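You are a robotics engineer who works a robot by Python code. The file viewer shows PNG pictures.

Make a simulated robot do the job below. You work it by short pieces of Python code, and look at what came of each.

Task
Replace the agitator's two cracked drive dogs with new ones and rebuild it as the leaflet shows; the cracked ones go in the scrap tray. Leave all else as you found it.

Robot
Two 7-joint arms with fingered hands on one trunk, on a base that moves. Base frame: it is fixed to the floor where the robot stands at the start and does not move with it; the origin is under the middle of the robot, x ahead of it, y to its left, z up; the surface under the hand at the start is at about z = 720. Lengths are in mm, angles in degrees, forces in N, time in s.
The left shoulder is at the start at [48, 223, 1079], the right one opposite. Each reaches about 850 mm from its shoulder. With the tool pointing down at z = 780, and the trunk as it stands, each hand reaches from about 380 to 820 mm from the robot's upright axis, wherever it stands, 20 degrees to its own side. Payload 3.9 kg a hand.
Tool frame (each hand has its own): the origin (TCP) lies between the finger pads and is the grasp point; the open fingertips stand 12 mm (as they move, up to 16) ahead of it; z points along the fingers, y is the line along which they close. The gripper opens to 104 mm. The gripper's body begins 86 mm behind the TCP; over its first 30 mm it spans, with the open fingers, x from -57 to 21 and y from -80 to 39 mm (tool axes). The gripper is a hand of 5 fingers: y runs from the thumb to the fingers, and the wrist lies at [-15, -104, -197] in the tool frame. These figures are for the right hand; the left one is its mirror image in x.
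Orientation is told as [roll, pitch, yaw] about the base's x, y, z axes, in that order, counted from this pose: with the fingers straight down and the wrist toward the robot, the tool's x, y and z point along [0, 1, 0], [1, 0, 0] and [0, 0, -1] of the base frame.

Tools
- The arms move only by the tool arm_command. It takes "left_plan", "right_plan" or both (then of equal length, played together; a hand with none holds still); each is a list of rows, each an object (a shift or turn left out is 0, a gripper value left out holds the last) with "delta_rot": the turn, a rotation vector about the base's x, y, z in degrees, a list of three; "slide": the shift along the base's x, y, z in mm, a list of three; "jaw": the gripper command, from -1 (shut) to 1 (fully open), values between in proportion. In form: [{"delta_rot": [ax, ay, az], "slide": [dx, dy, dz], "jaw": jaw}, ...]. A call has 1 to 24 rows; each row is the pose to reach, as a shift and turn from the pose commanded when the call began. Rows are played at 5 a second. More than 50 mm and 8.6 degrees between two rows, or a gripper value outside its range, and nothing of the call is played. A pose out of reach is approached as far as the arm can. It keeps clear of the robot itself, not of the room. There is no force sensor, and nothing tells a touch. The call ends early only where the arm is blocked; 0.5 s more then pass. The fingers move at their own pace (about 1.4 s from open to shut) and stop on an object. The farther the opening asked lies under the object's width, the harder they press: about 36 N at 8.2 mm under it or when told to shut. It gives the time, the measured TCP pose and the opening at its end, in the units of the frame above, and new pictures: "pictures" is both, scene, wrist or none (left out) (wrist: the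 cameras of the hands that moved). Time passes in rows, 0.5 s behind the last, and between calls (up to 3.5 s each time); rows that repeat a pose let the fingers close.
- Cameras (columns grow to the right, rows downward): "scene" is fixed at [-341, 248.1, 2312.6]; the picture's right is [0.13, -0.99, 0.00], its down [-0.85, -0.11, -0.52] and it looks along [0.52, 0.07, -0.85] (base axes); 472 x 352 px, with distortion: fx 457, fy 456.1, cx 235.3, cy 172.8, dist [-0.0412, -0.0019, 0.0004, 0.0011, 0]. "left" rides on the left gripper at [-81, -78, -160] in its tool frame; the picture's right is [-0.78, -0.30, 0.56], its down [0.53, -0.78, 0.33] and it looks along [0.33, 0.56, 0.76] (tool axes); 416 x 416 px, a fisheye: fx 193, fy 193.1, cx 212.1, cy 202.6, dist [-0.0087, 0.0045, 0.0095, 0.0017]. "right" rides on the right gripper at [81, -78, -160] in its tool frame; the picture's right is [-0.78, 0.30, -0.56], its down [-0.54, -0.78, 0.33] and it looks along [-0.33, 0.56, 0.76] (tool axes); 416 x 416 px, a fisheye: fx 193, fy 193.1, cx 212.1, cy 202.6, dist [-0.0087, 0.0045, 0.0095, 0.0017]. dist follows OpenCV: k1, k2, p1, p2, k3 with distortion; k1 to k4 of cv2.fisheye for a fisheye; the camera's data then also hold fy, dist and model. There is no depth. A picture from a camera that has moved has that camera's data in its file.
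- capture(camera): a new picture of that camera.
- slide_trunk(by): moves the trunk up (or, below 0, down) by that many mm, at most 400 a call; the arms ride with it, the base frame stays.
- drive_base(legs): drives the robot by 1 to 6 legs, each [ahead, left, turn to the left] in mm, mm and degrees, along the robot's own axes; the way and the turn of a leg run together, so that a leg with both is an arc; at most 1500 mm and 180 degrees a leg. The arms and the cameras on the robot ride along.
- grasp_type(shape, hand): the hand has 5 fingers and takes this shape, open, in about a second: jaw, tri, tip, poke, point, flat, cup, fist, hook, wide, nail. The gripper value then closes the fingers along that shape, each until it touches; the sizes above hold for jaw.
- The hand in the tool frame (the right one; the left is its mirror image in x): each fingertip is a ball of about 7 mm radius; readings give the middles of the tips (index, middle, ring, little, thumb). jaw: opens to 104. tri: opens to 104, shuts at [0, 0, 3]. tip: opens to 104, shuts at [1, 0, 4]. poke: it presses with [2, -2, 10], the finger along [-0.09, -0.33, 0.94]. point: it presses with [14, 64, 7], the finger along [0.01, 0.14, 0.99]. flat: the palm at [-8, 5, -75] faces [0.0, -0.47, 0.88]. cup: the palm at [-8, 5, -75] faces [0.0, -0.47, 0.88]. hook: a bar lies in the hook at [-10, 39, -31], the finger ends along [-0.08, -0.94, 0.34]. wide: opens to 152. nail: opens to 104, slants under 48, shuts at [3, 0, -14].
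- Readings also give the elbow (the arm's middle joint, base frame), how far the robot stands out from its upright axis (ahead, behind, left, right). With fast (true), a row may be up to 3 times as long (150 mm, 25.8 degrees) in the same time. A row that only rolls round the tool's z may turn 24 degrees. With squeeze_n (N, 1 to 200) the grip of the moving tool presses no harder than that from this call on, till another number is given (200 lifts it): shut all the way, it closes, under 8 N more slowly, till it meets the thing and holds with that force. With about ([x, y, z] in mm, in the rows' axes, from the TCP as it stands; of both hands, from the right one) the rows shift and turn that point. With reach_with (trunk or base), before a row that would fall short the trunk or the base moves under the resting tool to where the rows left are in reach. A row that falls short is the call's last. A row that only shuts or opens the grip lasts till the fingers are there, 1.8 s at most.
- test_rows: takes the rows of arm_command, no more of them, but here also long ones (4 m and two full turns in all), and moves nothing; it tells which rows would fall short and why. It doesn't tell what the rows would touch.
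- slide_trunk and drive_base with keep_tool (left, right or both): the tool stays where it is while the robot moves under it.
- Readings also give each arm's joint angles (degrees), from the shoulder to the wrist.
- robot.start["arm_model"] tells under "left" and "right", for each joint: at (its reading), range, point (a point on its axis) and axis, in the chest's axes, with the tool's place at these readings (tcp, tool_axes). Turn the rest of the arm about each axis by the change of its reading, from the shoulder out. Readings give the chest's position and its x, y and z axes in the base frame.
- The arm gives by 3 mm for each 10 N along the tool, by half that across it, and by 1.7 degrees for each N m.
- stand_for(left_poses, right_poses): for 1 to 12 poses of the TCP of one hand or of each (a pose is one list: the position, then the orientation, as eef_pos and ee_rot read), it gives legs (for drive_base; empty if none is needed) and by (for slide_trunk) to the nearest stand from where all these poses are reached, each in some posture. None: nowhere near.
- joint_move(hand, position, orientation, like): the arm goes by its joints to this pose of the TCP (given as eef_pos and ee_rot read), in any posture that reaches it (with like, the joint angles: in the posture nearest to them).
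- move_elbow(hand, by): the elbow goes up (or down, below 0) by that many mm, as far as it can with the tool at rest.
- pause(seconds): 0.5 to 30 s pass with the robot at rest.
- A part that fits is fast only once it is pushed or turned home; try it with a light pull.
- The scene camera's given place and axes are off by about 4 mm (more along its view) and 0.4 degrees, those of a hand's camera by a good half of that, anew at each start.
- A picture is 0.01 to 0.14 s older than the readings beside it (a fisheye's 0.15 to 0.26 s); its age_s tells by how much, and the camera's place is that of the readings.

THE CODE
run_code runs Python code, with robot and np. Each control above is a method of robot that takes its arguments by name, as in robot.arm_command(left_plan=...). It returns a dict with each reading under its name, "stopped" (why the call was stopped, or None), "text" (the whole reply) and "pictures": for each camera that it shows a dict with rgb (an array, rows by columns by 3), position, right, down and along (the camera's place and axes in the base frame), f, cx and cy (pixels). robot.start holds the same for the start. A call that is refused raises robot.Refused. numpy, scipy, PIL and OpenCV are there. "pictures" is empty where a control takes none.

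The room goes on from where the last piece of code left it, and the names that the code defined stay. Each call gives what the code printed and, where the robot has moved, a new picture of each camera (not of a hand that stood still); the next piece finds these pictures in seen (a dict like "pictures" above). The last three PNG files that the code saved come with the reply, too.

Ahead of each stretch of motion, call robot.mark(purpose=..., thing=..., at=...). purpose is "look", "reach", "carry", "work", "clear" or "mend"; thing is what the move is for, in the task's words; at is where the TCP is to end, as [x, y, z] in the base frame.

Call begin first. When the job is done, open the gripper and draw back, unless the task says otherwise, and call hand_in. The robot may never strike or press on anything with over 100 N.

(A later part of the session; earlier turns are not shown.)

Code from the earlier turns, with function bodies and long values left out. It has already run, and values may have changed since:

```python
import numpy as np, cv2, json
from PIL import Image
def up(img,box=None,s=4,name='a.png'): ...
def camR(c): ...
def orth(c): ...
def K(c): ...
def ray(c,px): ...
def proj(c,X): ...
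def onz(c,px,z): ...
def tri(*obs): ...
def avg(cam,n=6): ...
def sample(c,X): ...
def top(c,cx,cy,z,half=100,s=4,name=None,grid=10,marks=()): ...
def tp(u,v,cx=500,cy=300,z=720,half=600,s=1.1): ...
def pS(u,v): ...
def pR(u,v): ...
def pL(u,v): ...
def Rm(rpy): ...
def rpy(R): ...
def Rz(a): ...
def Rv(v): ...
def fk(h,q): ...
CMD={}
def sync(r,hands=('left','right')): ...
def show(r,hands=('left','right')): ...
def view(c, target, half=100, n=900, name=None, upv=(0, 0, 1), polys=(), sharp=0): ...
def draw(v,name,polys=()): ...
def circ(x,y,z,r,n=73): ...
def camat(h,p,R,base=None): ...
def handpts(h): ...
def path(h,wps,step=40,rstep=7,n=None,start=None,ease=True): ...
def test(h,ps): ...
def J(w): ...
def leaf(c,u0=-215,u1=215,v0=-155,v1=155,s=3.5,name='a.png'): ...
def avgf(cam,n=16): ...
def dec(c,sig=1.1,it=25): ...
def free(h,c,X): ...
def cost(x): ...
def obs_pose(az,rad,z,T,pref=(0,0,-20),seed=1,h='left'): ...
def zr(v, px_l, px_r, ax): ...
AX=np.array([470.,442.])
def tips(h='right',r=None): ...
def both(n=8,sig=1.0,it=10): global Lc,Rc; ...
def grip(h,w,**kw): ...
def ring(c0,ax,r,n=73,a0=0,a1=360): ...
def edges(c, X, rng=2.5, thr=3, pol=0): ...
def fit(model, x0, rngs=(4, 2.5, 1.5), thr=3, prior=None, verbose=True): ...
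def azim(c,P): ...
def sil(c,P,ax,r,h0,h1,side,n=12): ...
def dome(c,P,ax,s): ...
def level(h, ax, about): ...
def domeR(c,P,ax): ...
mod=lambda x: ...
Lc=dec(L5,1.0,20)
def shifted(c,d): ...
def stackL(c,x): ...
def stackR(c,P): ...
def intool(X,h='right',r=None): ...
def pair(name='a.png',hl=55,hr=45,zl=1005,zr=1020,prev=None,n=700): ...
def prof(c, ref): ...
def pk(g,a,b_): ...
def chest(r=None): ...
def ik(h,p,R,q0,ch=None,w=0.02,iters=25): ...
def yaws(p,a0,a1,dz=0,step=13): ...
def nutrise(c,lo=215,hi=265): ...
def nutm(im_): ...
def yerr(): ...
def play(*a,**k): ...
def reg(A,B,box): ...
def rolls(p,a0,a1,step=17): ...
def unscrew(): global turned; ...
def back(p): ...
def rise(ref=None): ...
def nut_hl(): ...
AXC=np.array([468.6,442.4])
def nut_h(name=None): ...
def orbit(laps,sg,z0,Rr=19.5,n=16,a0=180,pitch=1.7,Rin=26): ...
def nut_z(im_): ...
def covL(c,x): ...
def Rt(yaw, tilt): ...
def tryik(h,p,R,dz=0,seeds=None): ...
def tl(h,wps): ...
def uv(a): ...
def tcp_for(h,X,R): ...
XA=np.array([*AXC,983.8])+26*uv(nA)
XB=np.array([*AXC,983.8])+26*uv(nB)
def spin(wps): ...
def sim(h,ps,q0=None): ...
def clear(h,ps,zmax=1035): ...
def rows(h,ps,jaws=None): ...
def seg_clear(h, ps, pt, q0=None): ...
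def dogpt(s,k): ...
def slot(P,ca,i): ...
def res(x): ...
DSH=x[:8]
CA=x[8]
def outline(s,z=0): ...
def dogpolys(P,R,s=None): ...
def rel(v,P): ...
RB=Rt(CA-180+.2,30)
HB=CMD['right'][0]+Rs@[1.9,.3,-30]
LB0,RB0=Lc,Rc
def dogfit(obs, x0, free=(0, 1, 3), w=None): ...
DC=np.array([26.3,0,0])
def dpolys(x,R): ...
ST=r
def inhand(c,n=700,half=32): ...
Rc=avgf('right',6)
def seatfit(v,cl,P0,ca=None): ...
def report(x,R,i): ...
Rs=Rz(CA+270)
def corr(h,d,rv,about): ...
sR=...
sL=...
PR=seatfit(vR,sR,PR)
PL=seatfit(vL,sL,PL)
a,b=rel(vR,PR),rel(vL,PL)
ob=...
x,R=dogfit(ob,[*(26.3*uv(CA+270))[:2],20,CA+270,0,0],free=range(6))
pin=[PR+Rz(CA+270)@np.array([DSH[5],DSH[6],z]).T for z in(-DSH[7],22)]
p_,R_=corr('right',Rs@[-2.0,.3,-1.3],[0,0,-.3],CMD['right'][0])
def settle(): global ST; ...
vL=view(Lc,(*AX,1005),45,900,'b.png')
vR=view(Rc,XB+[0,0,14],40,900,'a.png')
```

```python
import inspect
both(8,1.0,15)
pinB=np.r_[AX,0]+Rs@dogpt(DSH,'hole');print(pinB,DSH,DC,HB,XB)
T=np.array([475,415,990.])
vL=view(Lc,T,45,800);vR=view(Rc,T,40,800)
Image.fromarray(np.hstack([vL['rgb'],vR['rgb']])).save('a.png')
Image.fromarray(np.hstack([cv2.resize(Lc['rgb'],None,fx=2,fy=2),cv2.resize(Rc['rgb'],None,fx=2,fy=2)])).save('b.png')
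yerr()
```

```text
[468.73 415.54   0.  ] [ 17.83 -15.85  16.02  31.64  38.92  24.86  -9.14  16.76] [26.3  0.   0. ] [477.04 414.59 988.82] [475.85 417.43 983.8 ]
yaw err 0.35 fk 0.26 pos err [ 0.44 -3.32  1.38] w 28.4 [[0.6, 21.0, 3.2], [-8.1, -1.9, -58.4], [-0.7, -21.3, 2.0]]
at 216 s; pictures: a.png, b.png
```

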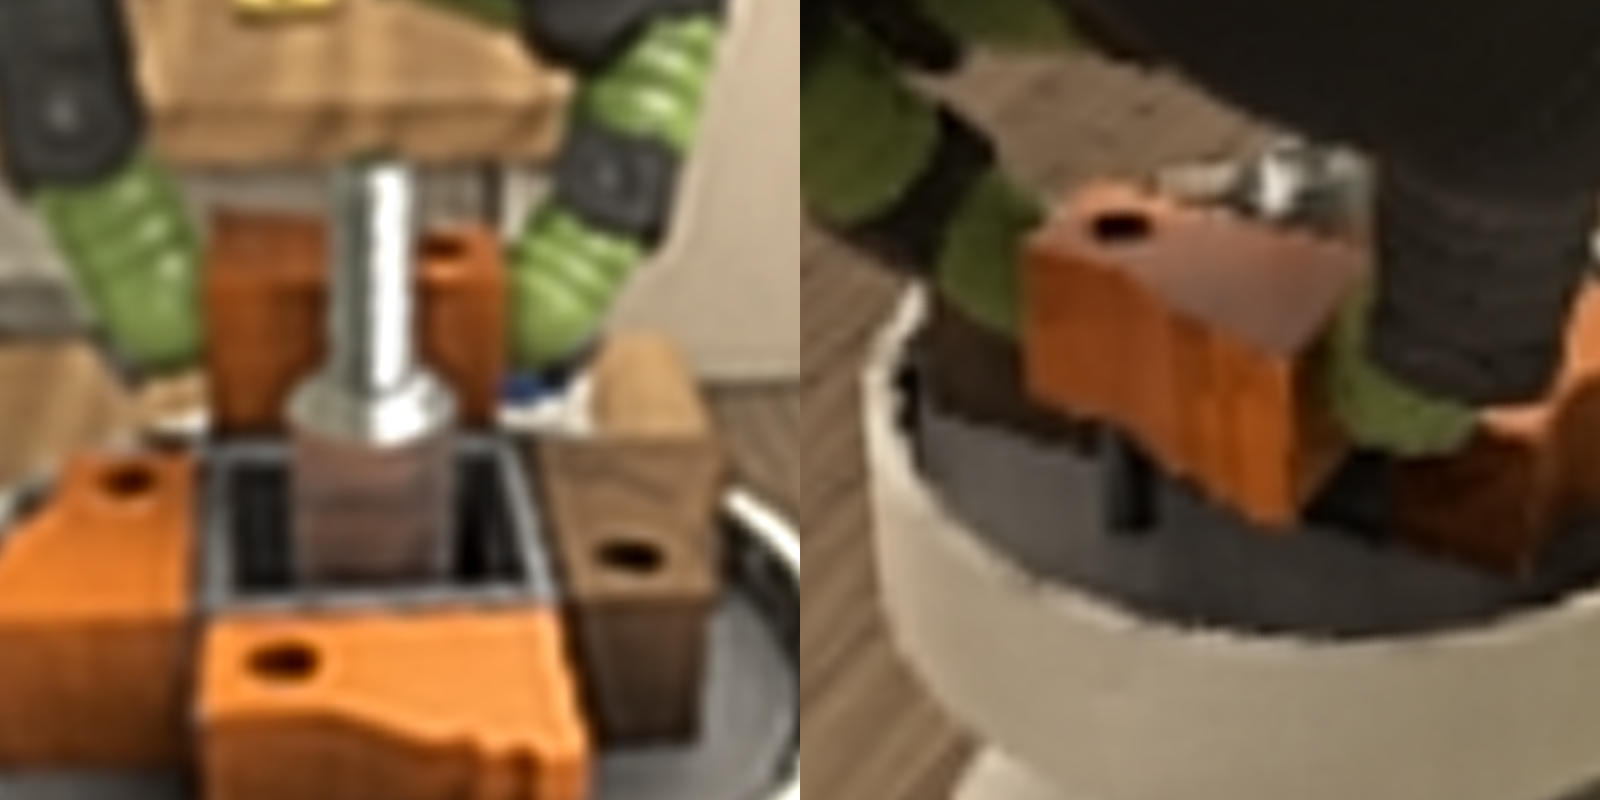

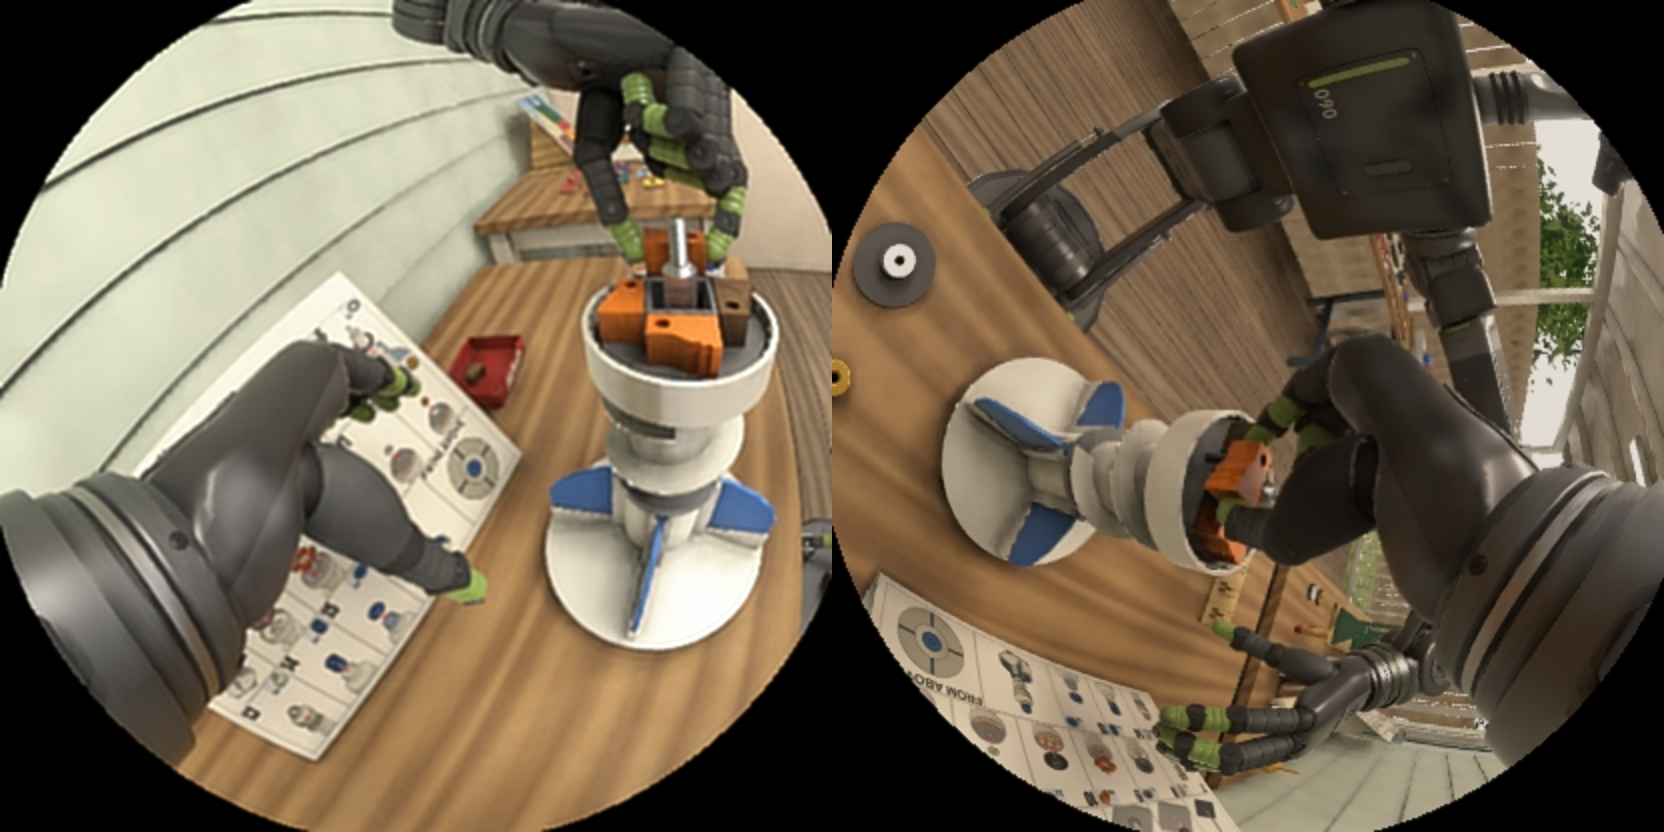

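```python
robot.mark(purpose='carry',thing='new drive dog onto its pin',at=[477,416,986])
p,R=CMD['right'];HB2=p.copy()
play({'right':[(p+[0,0,-d],R) for d in (1,2.5,4,5.5,7,8.5,10,11)]})
settle();yerr()
both(8,1.0,15)
vL=view(Lc,T,45,800);vR=view(Rc,T,40,800)
Image.fromarray(np.hstack([vL['rgb'],vR['rgb']])).save('a.png')
```

```text
right [477.2, 414.7, 992.4] [-29.6, -0.2, -164.0] w 28.9 q [96.5, 7.3, -76.4, 58.8, -49.5, 101.4, 52.2] el [468.0, 92.7, 1111.7]
t 218.0 stopped None base [47.8, 221.0, 17.2] chest [48.9, 220.9, 1108.5]
 err [ 0.54 -2.42  0.38] [-0.44  0.08  0.35]
yaw err 0.35 fk 0.15 pos err [ 0.44 -2.42  0.48] w 28.5 [[-0.3, 21.4, 3.7], [-8.1, -1.9, -58.4], [0.9, -21.5, 1.8]]
at 219 s; pictures: scene, right, a.png
```

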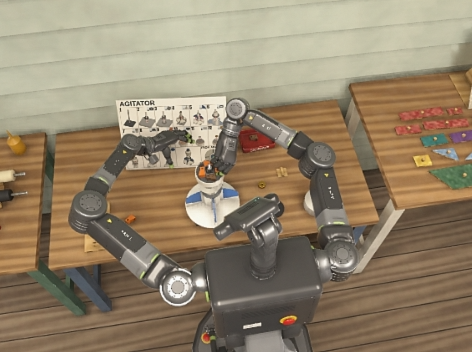

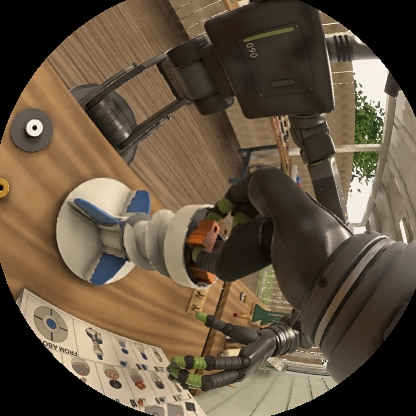

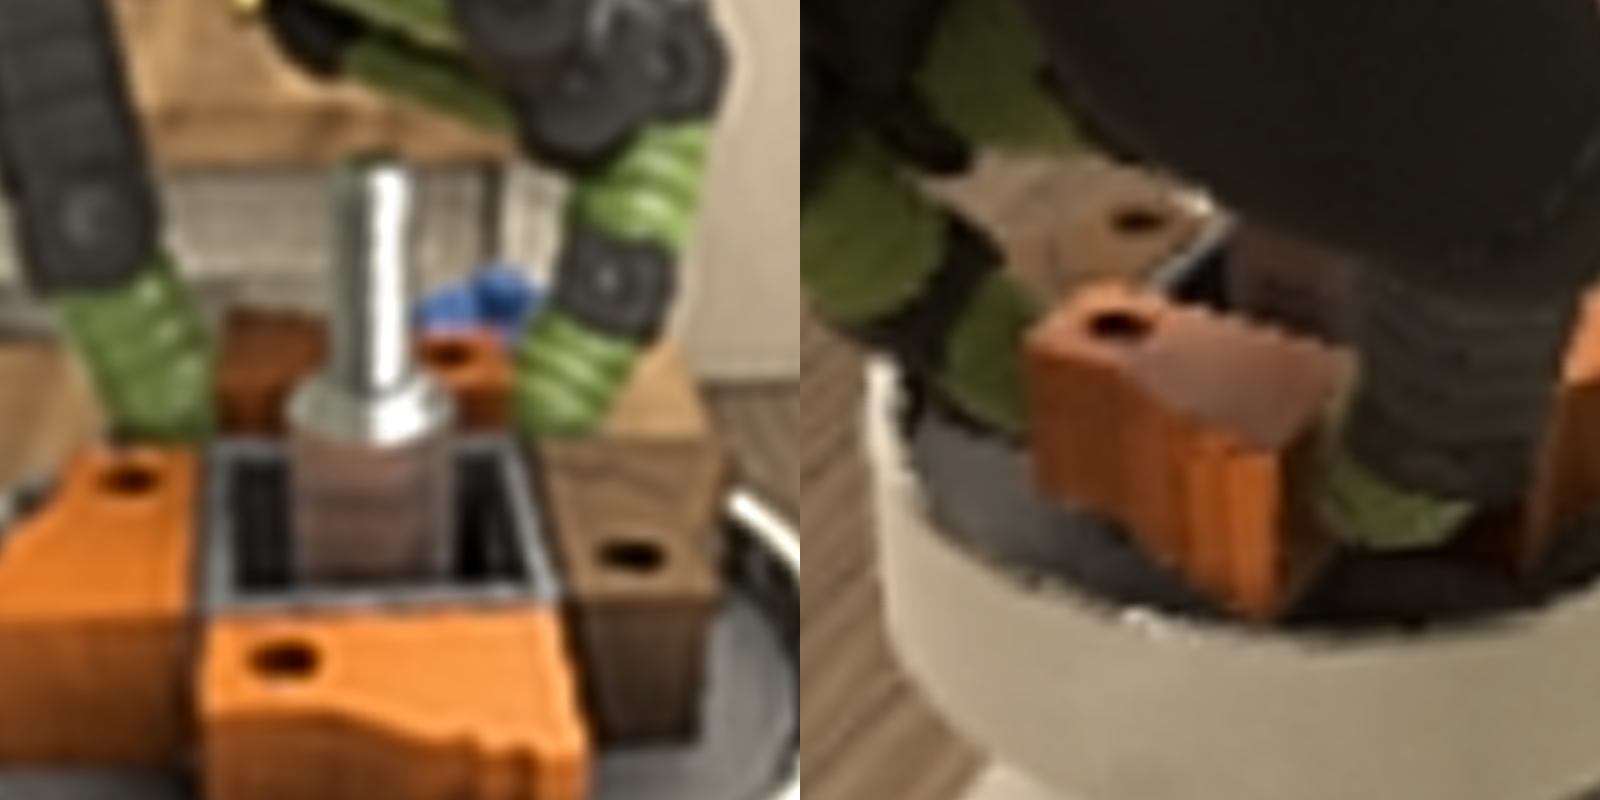

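```python
p,R=CMD['right']
play({'right':[(p+[0,0,-d],R) for d in (1,2.5,4,5,6)]})
settle();yerr()
both(8,1.0,15)
vL=view(Lc,T,45,800);vR=view(Rc,T,40,800)
Image.fromarray(np.hstack([vL['rgb'],vR['rgb']])).save('a.png')
```

```text
right [477.6, 415.3, 988.1] [-29.6, -0.2, -164.0] w 28.5 q [95.9, 7.4, -76.7, 59.0, -49.9, 101.1, 51.7] el [468.8, 91.0, 1112.3]
t 219.8 stopped None base [47.8, 221.1, 17.2] chest [48.9, 221.0, 1108.5]
 err [ 0.94 -1.82  2.08] [-0.44  0.08  0.35]
yaw err 0.35 fk 0.23 pos err [ 0.74 -1.82  2.18] w 28.5 [[-0.3, 21.4, 3.7], [-8.1, -1.9, -58.4], [0.9, -21.5, 1.8]]
at 220 s; pictures: scene, right, a.png
```

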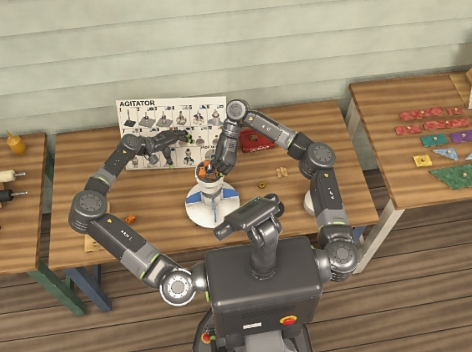

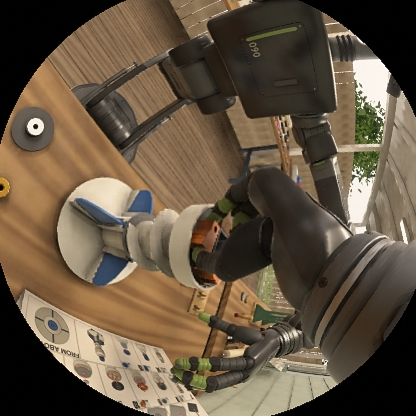

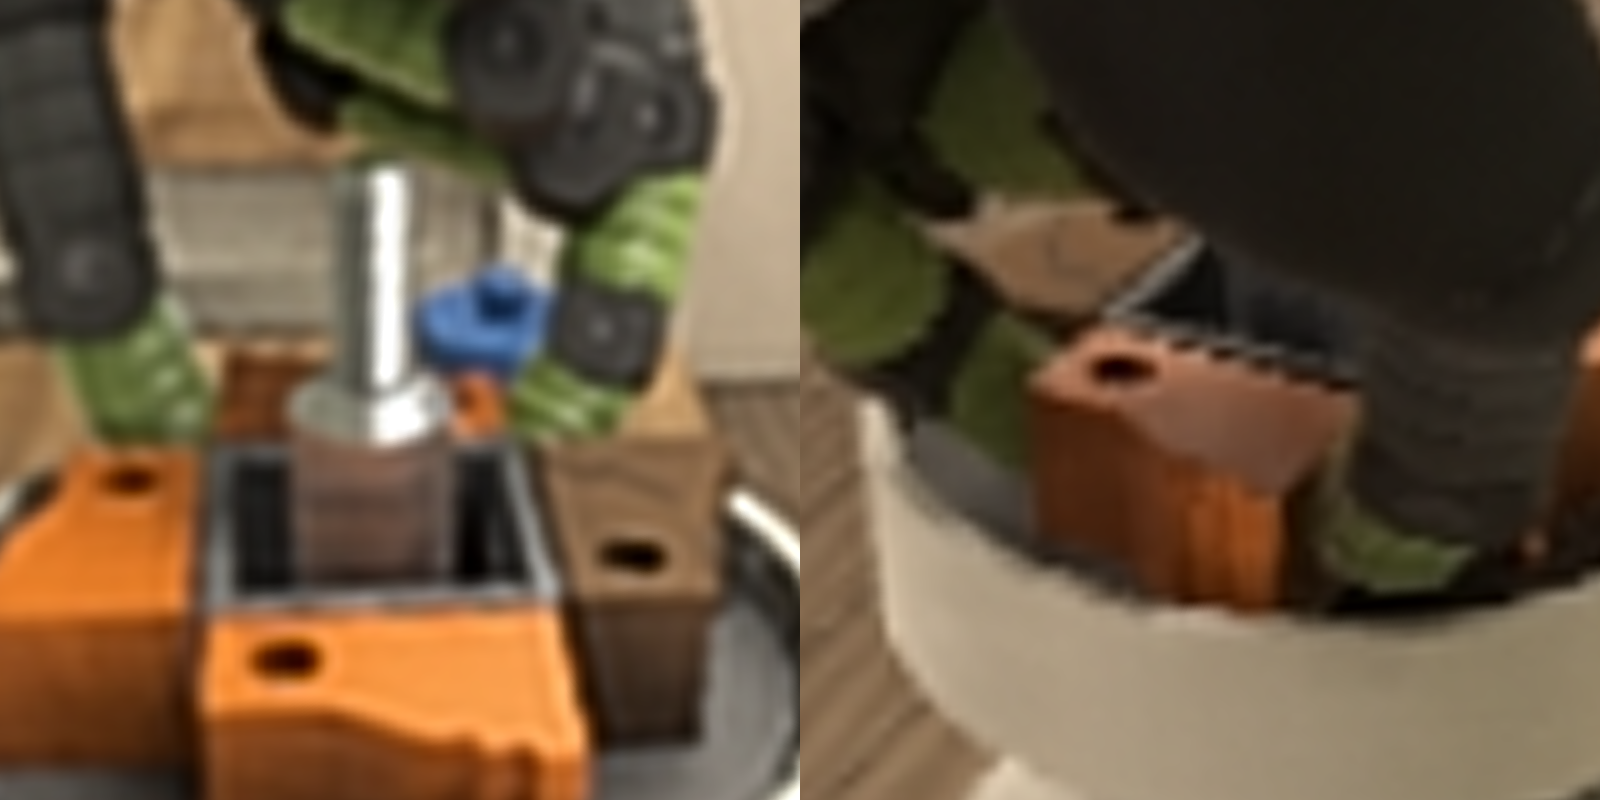

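```python
robot.mark(purpose='clear',thing='new drive dog',at=[477,416,1010])
p,R=CMD['right']
play({'right':[(p+[0,0,.5],R),(p+[0,0,1],R),(p+[0,0,1.5],R),(p+[0,0,6],R),(p+[0,0,14],R),(p+[0,0,22],R)]},{'right':J(41)})
settle();yerr()
both(8,1.0,15)
vL=view(Lc,T,45,800);vR=view(Rc,T,40,800)
Image.fromarray(np.hstack([vL['rgb'],vR['rgb']])).save('a.png')
```

```text
right [476.5, 415.0, 1008.8] [-29.7, -0.1, -164.0] w 39.9 q [97.9, 6.9, -75.7, 58.1, -48.7, 102.5, 53.1] el [467.2, 95.9, 1119.4]
t 222.7 stopped None base [47.8, 221.0, 17.2] chest [48.7, 220.9, 1108.5]
 err [-0.16 -2.12  0.78] [-0.32  0.01  0.35]
yaw err 0.35 fk 0.23 pos err [-0.26 -2.12  0.58] w 39.9 [[-0.3, 27.2, 3.6], [-8.6, -3.4, -48.2], [0.1, -28.4, 2.2]]
at 223 s; pictures: scene, right, a.png
```

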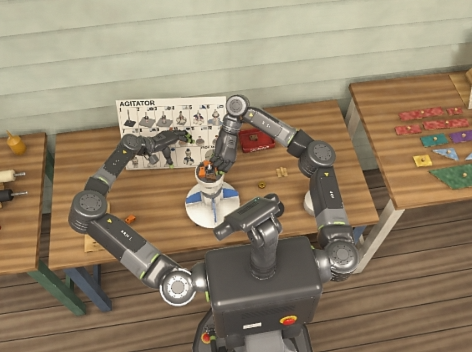

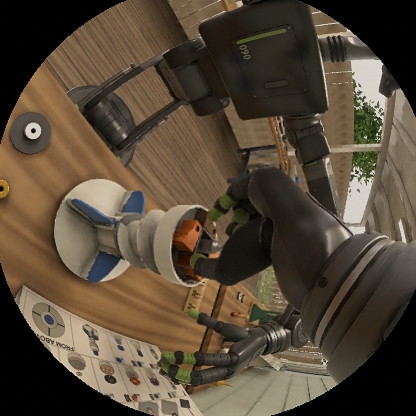

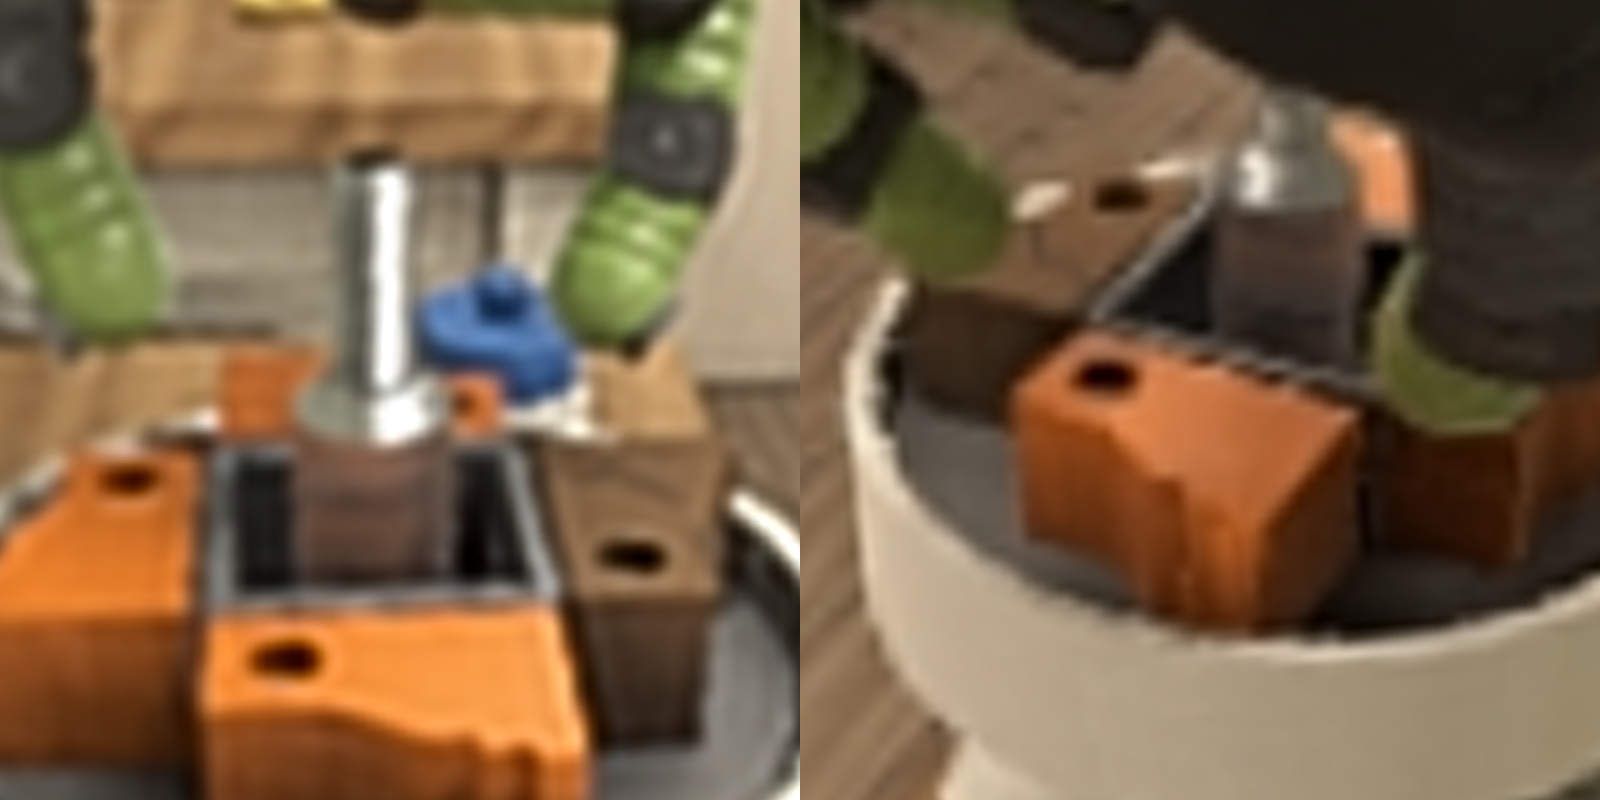

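```python
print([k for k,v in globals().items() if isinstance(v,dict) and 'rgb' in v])
print(XA,XB)
P0=np.array([470,442,988.7])
polys=sum([dogpolys(*slot(P0,CA,i)) for i in range(4)],[])
v=view(Lc,(470,442,985),50,1200,'a.png',polys=polys)
v2=view(Lc,(470,442,985),50,1200,'b.png')
```

```text
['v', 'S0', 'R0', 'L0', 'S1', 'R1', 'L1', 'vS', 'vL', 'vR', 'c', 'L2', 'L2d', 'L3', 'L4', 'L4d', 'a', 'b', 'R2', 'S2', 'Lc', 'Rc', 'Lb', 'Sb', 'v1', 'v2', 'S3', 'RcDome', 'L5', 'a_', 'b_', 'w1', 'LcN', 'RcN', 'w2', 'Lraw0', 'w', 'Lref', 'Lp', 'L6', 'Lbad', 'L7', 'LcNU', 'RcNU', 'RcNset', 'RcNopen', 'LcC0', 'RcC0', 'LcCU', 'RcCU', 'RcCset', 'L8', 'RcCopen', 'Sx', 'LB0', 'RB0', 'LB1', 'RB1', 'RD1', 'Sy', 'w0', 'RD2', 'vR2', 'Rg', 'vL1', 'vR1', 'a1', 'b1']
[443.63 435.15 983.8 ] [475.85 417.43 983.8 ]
at 223 s; pictures: a.png, b.png
```

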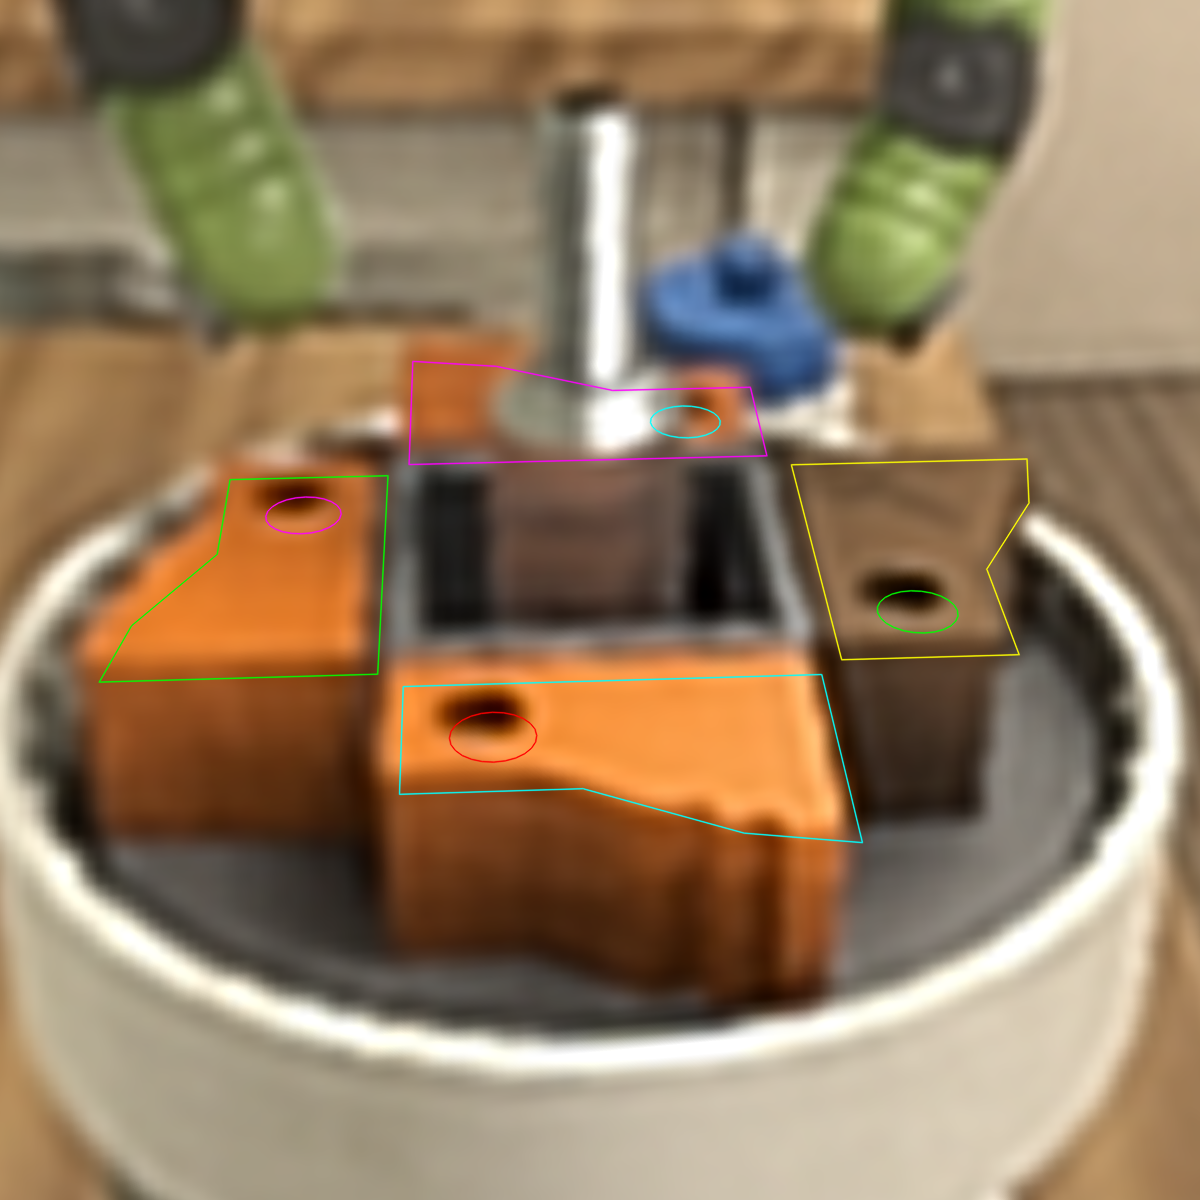

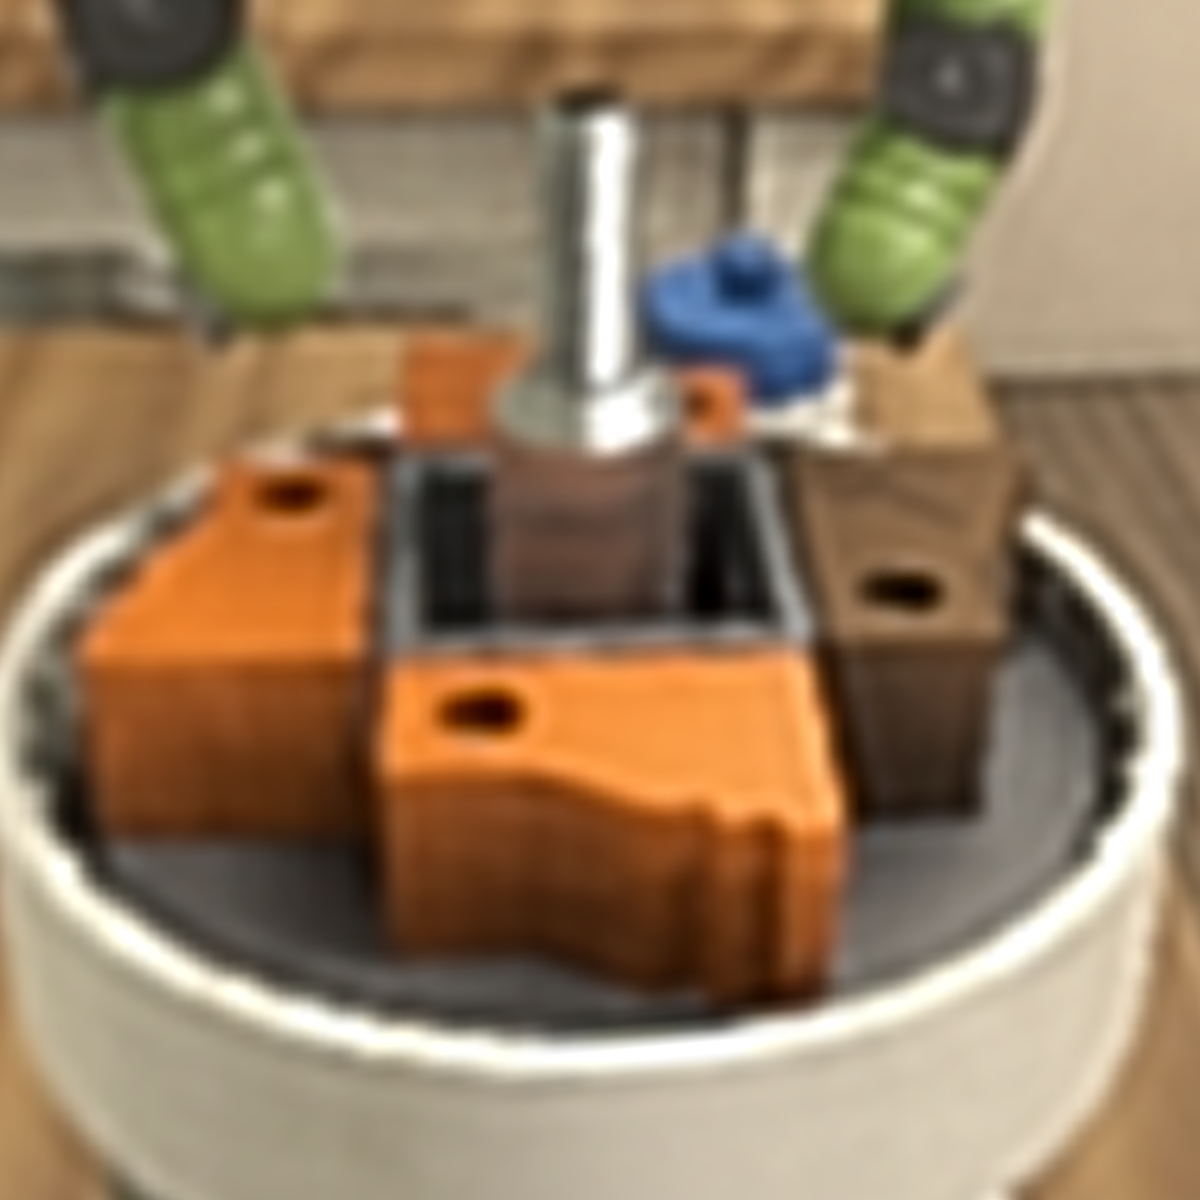

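```python
a=view(LB0,(470,442,990),40,800);b=view(Lc,(470,442,990),40,800)
Image.fromarray(np.hstack([a['rgb'],b['rgb']])).save('a.png')
LBdone,RBdone=Lc,Rc
print(HB-XB, RB, rpy(RB))
HA=np.r_[np.array(AXC[:2])+Rz(-90)[:2,:2]@(HB[:2]-np.array(AXC[:2])),HB[2]];print(HA,AXC)
print([ (j['range']) for j in robot.start['arm_model']['right']['joints']] if 'joints' in robot.start['arm_model']['right'] else robot.start['arm_model']['right'])
```

```text
[ 1.18 -2.84  5.02] [[ 0.26 -0.95 -0.15]
 [-0.83 -0.3   0.48]
 [-0.5   0.   -0.87]] [ -30.      0.   -162.35]
[440.79 433.96 988.82] [468.6 442.4]
{'at': [142.57, 5.99, -74.94, 70.05, -87.63, 107.56, -114.49], 'range': [[-66.0, 170.0], [-23.0, 147.0], [-147.0, 147.0], [2.0, 144.0], [-164.0, 164.0], [-115.0, 115.0], [-172.0, 172.0]], 'point': [[39.8, -155.7, 0.3], [39.8, -225.2, 0.1], [99.2, -235.6, 77.7], [234.9, -240.7, 263.6], [254.0, -165.4, 324.7], [268.3, 12.7, 426.5], [306.9, 12.8, 387.3]], 'axis': [[0.0003, -1.0, -0.002], [0.7942, 0.0014, -0.6077], [0.6044, -0.1058, 0.7896], [-0.7833, -0.2598, 0.5648], [0.0696, 0.8661, 0.4949], [-0.6496, 0.4159, -0.6365], [0.7008, 0.0029, -0.7133]], 'slides': [False, False, False, False, False, False, False], 'tcp': [397.6, 28.4, 244.6], 'tool_axes': [[-0.001, 1.0, 0.0032], [0.9915, 0.0005, 0.1304], [0.1304, 0.0033, -0.9915]]}
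at 223 s; pictures: a.png
```

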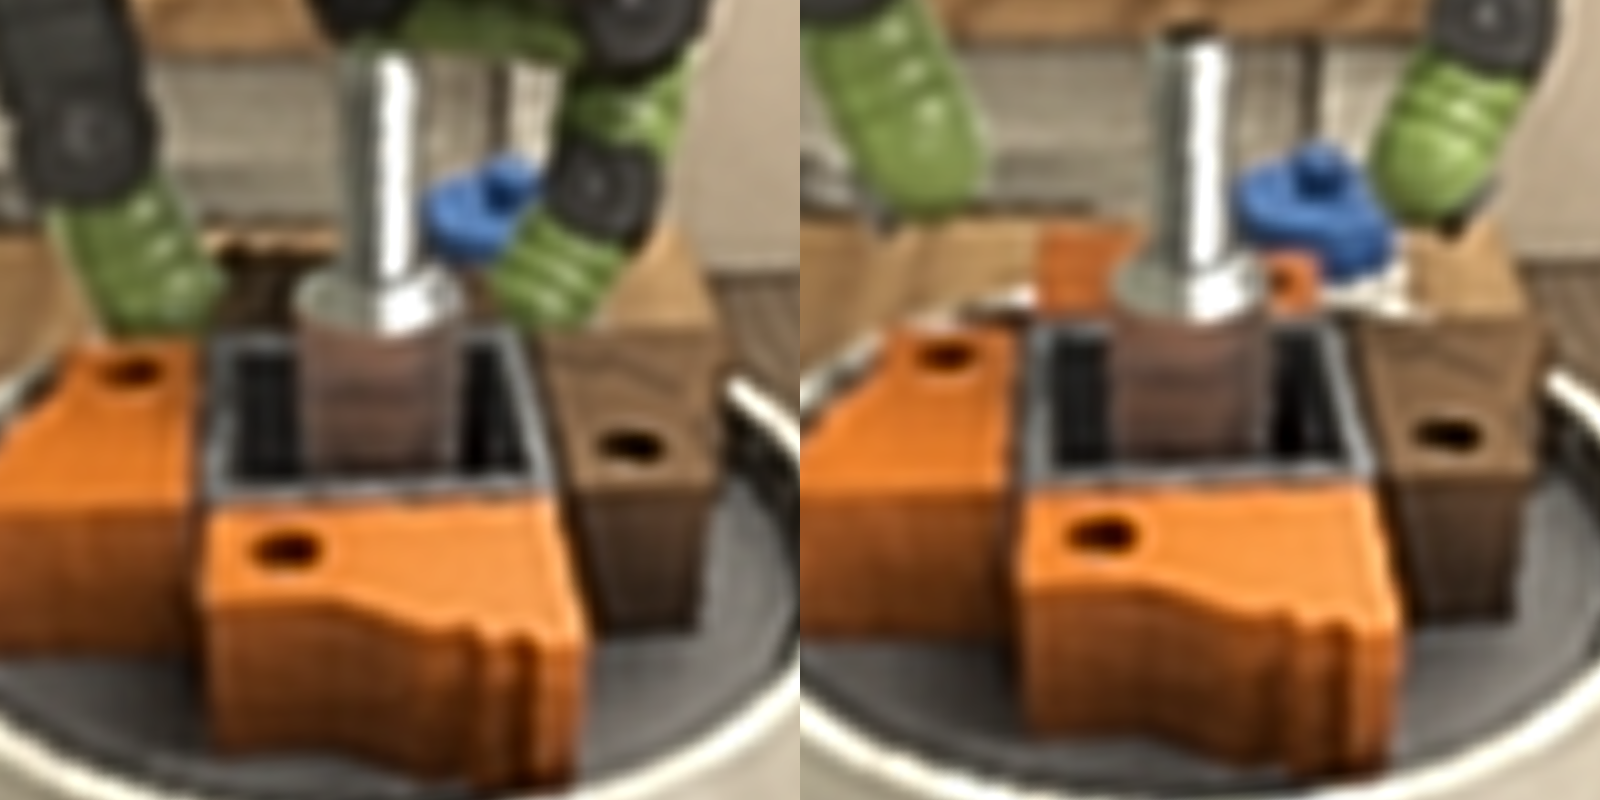

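```python
p,R=CMD['right'];print(p,rpy(R))
def orb(az,r,z): return np.r_[np.array(AXC[:2])+r*uv(az)[:2],z]
azB=np.degrees(np.arctan2(*(HB[:2]-AXC[:2])[::-1]));rB=np.linalg.norm(HB[:2]-AXC[:2]);print(azB,rB)
wps=[(p,-164.3,30)]+[(orb(azB-d,rB,z),-162.35-d,30) for d,z in((20,1016),(45,1018),(70,1017),(90,1010))]
psA=spin(wps);print(len(psA));test('right',psA)
for o in sim('right',psA)[::2]+sim('right',psA)[-1:]: print(o[0].round(),round(o[1],1),round(o[2],1),o[3].round())
tl('right',[psA[len(psA)//2],psA[-1],(HA,psA[-1][1])])
```

```text
[ 476.66  417.12 1008.02] [ -30.      0.   -164.35]
-73.1268595025521 29.061987226071864
12
every row is in reach
right fingertips at the last pose, as now bent (base frame): [[435.0, 458.0, 1007.0], [427.0, 423.0, 1057.0], [438.0, 423.0, 1071.0], [444.0, 424.0, 1083.0], [451.0, 405.0, 1009.0]]
[ 99.   8. -78.  61. -47.  98.  55.] 0.0 0.0 [ 473.   86. 1124.]
[100.  17. -80.  76. -47.  82.  71.] 0.0 0.0 [ 480.   39. 1131.]
[102.  23. -83.  89. -52.  66.  90.] 0.0 0.0 [ 479.    5. 1142.]
[108.  26. -89. 100. -62.  51. 113.] 0.0 0.0 [ 474.  -13. 1168.]
[118.  25. -99. 108. -76.  39. 144.] 0.0 0.0 [ 461.  -11. 1216.]
[ 117.   21.  -97.  112. -101.   45.  171.] 5.5 8.1 [ 461.   10. 1217.]
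[ 102.   20.  -80.  112. -110.   62.  171.] 5.3 7.8 [ 479.   23. 1139.]
every row is in reach
at 223 s; pictures: scene
```

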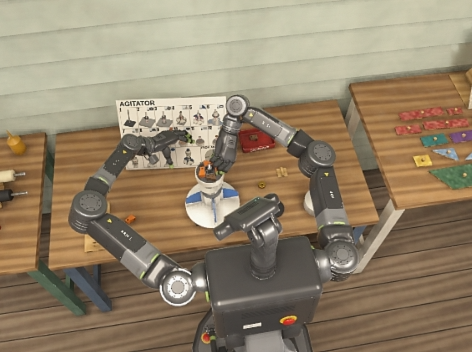

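```python
robot.mark(purpose='reach',thing='second cracked drive dog',at=HA.round().tolist())
wps=[(p,-164.35,30)]+[(orb(azB-d,rB,z),-162.35-d,30) for d,z in((20,1017),(45,1020),(70,1019),(90,1013))]
psA=spin(wps)
play({'right':psA})
settle();yerr()
both(8,1.0,15)
TA=np.array([444,434,992.])
vL=view(Lc,TA,45,800);vR=view(Rc,TA,45,800)
Image.fromarray(np.hstack([vL['rgb'],vR['rgb']])).save('a.png')
```

```text
right [442.5, 431.5, 1014.6] [-29.8, 0.3, 107.7] w 39.9 q [89.0, 16.2, -65.2, 112.1, -114.8, 76.0, 171.7] el [476.5, 42.7, 1072.0]
t 227.3 stopped None base [47.8, 221.0, 17.2] chest [50.1, 221.2, 1104.9]
 err [ 1.71 -2.46  1.6 ] [-0.35  0.1   0.05]
yaw err 0.15 fk 0.16 pos err [ 1.51 -2.36  1.5 ] w 39.9 [[-0.3, 27.2, 3.6], [-8.6, -3.4, -48.2], [0.1, -28.4, 2.2]]
at 228 s; pictures: scene, right, a.png
```

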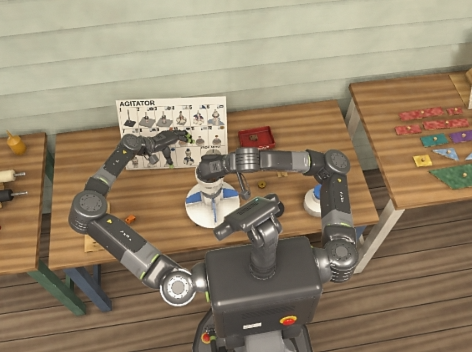

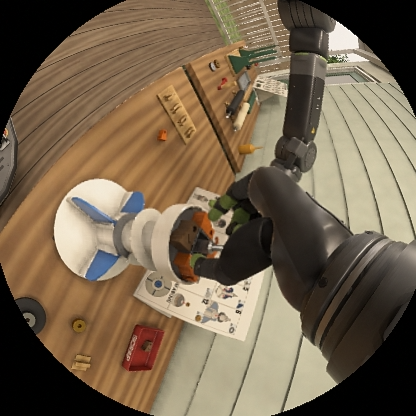

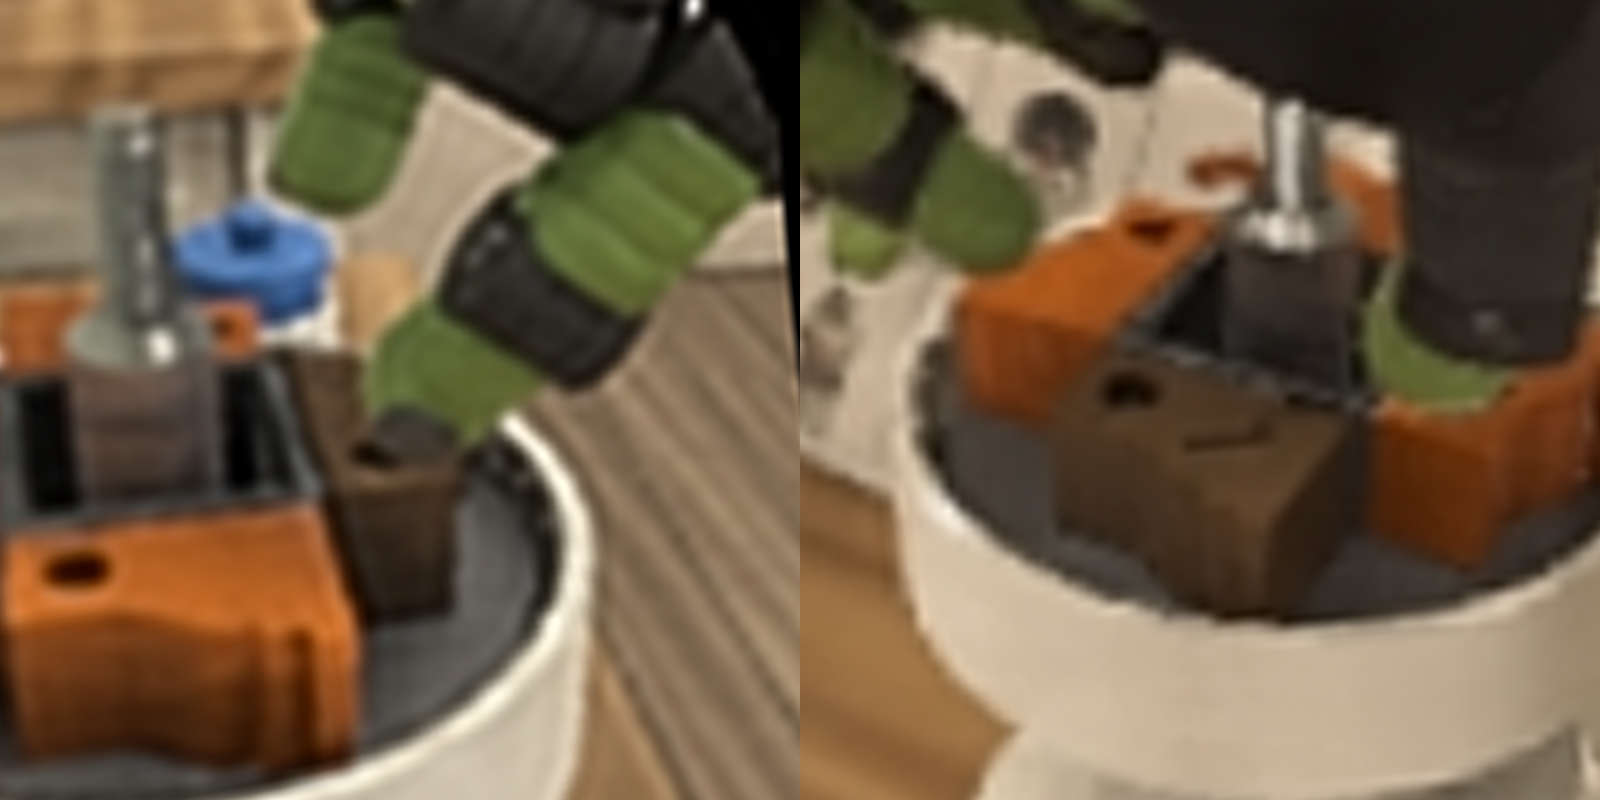

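```python
LA0,RA0=Lc,Rc
vb=view(RBdone,XB+[0,0,2],36,900);va=view(Rc,XA+[0,0,2],36,900)
ia=draw(va,'t.png',dogpolys(*slot(P0,CA,2))) ; A_=np.array(Image.open('t.png').convert('RGB'))
ib=draw(vb,'t.png',dogpolys(*slot(P0,CA,3))) ; B_=np.array(Image.open('t.png').convert('RGB'))
Image.fromarray(np.hstack([B_,np.clip(A_*1.4,0,255).astype(np.uint8)])).save('a.png')
```

```text
at 228 s; pictures: t.png, a.png
```

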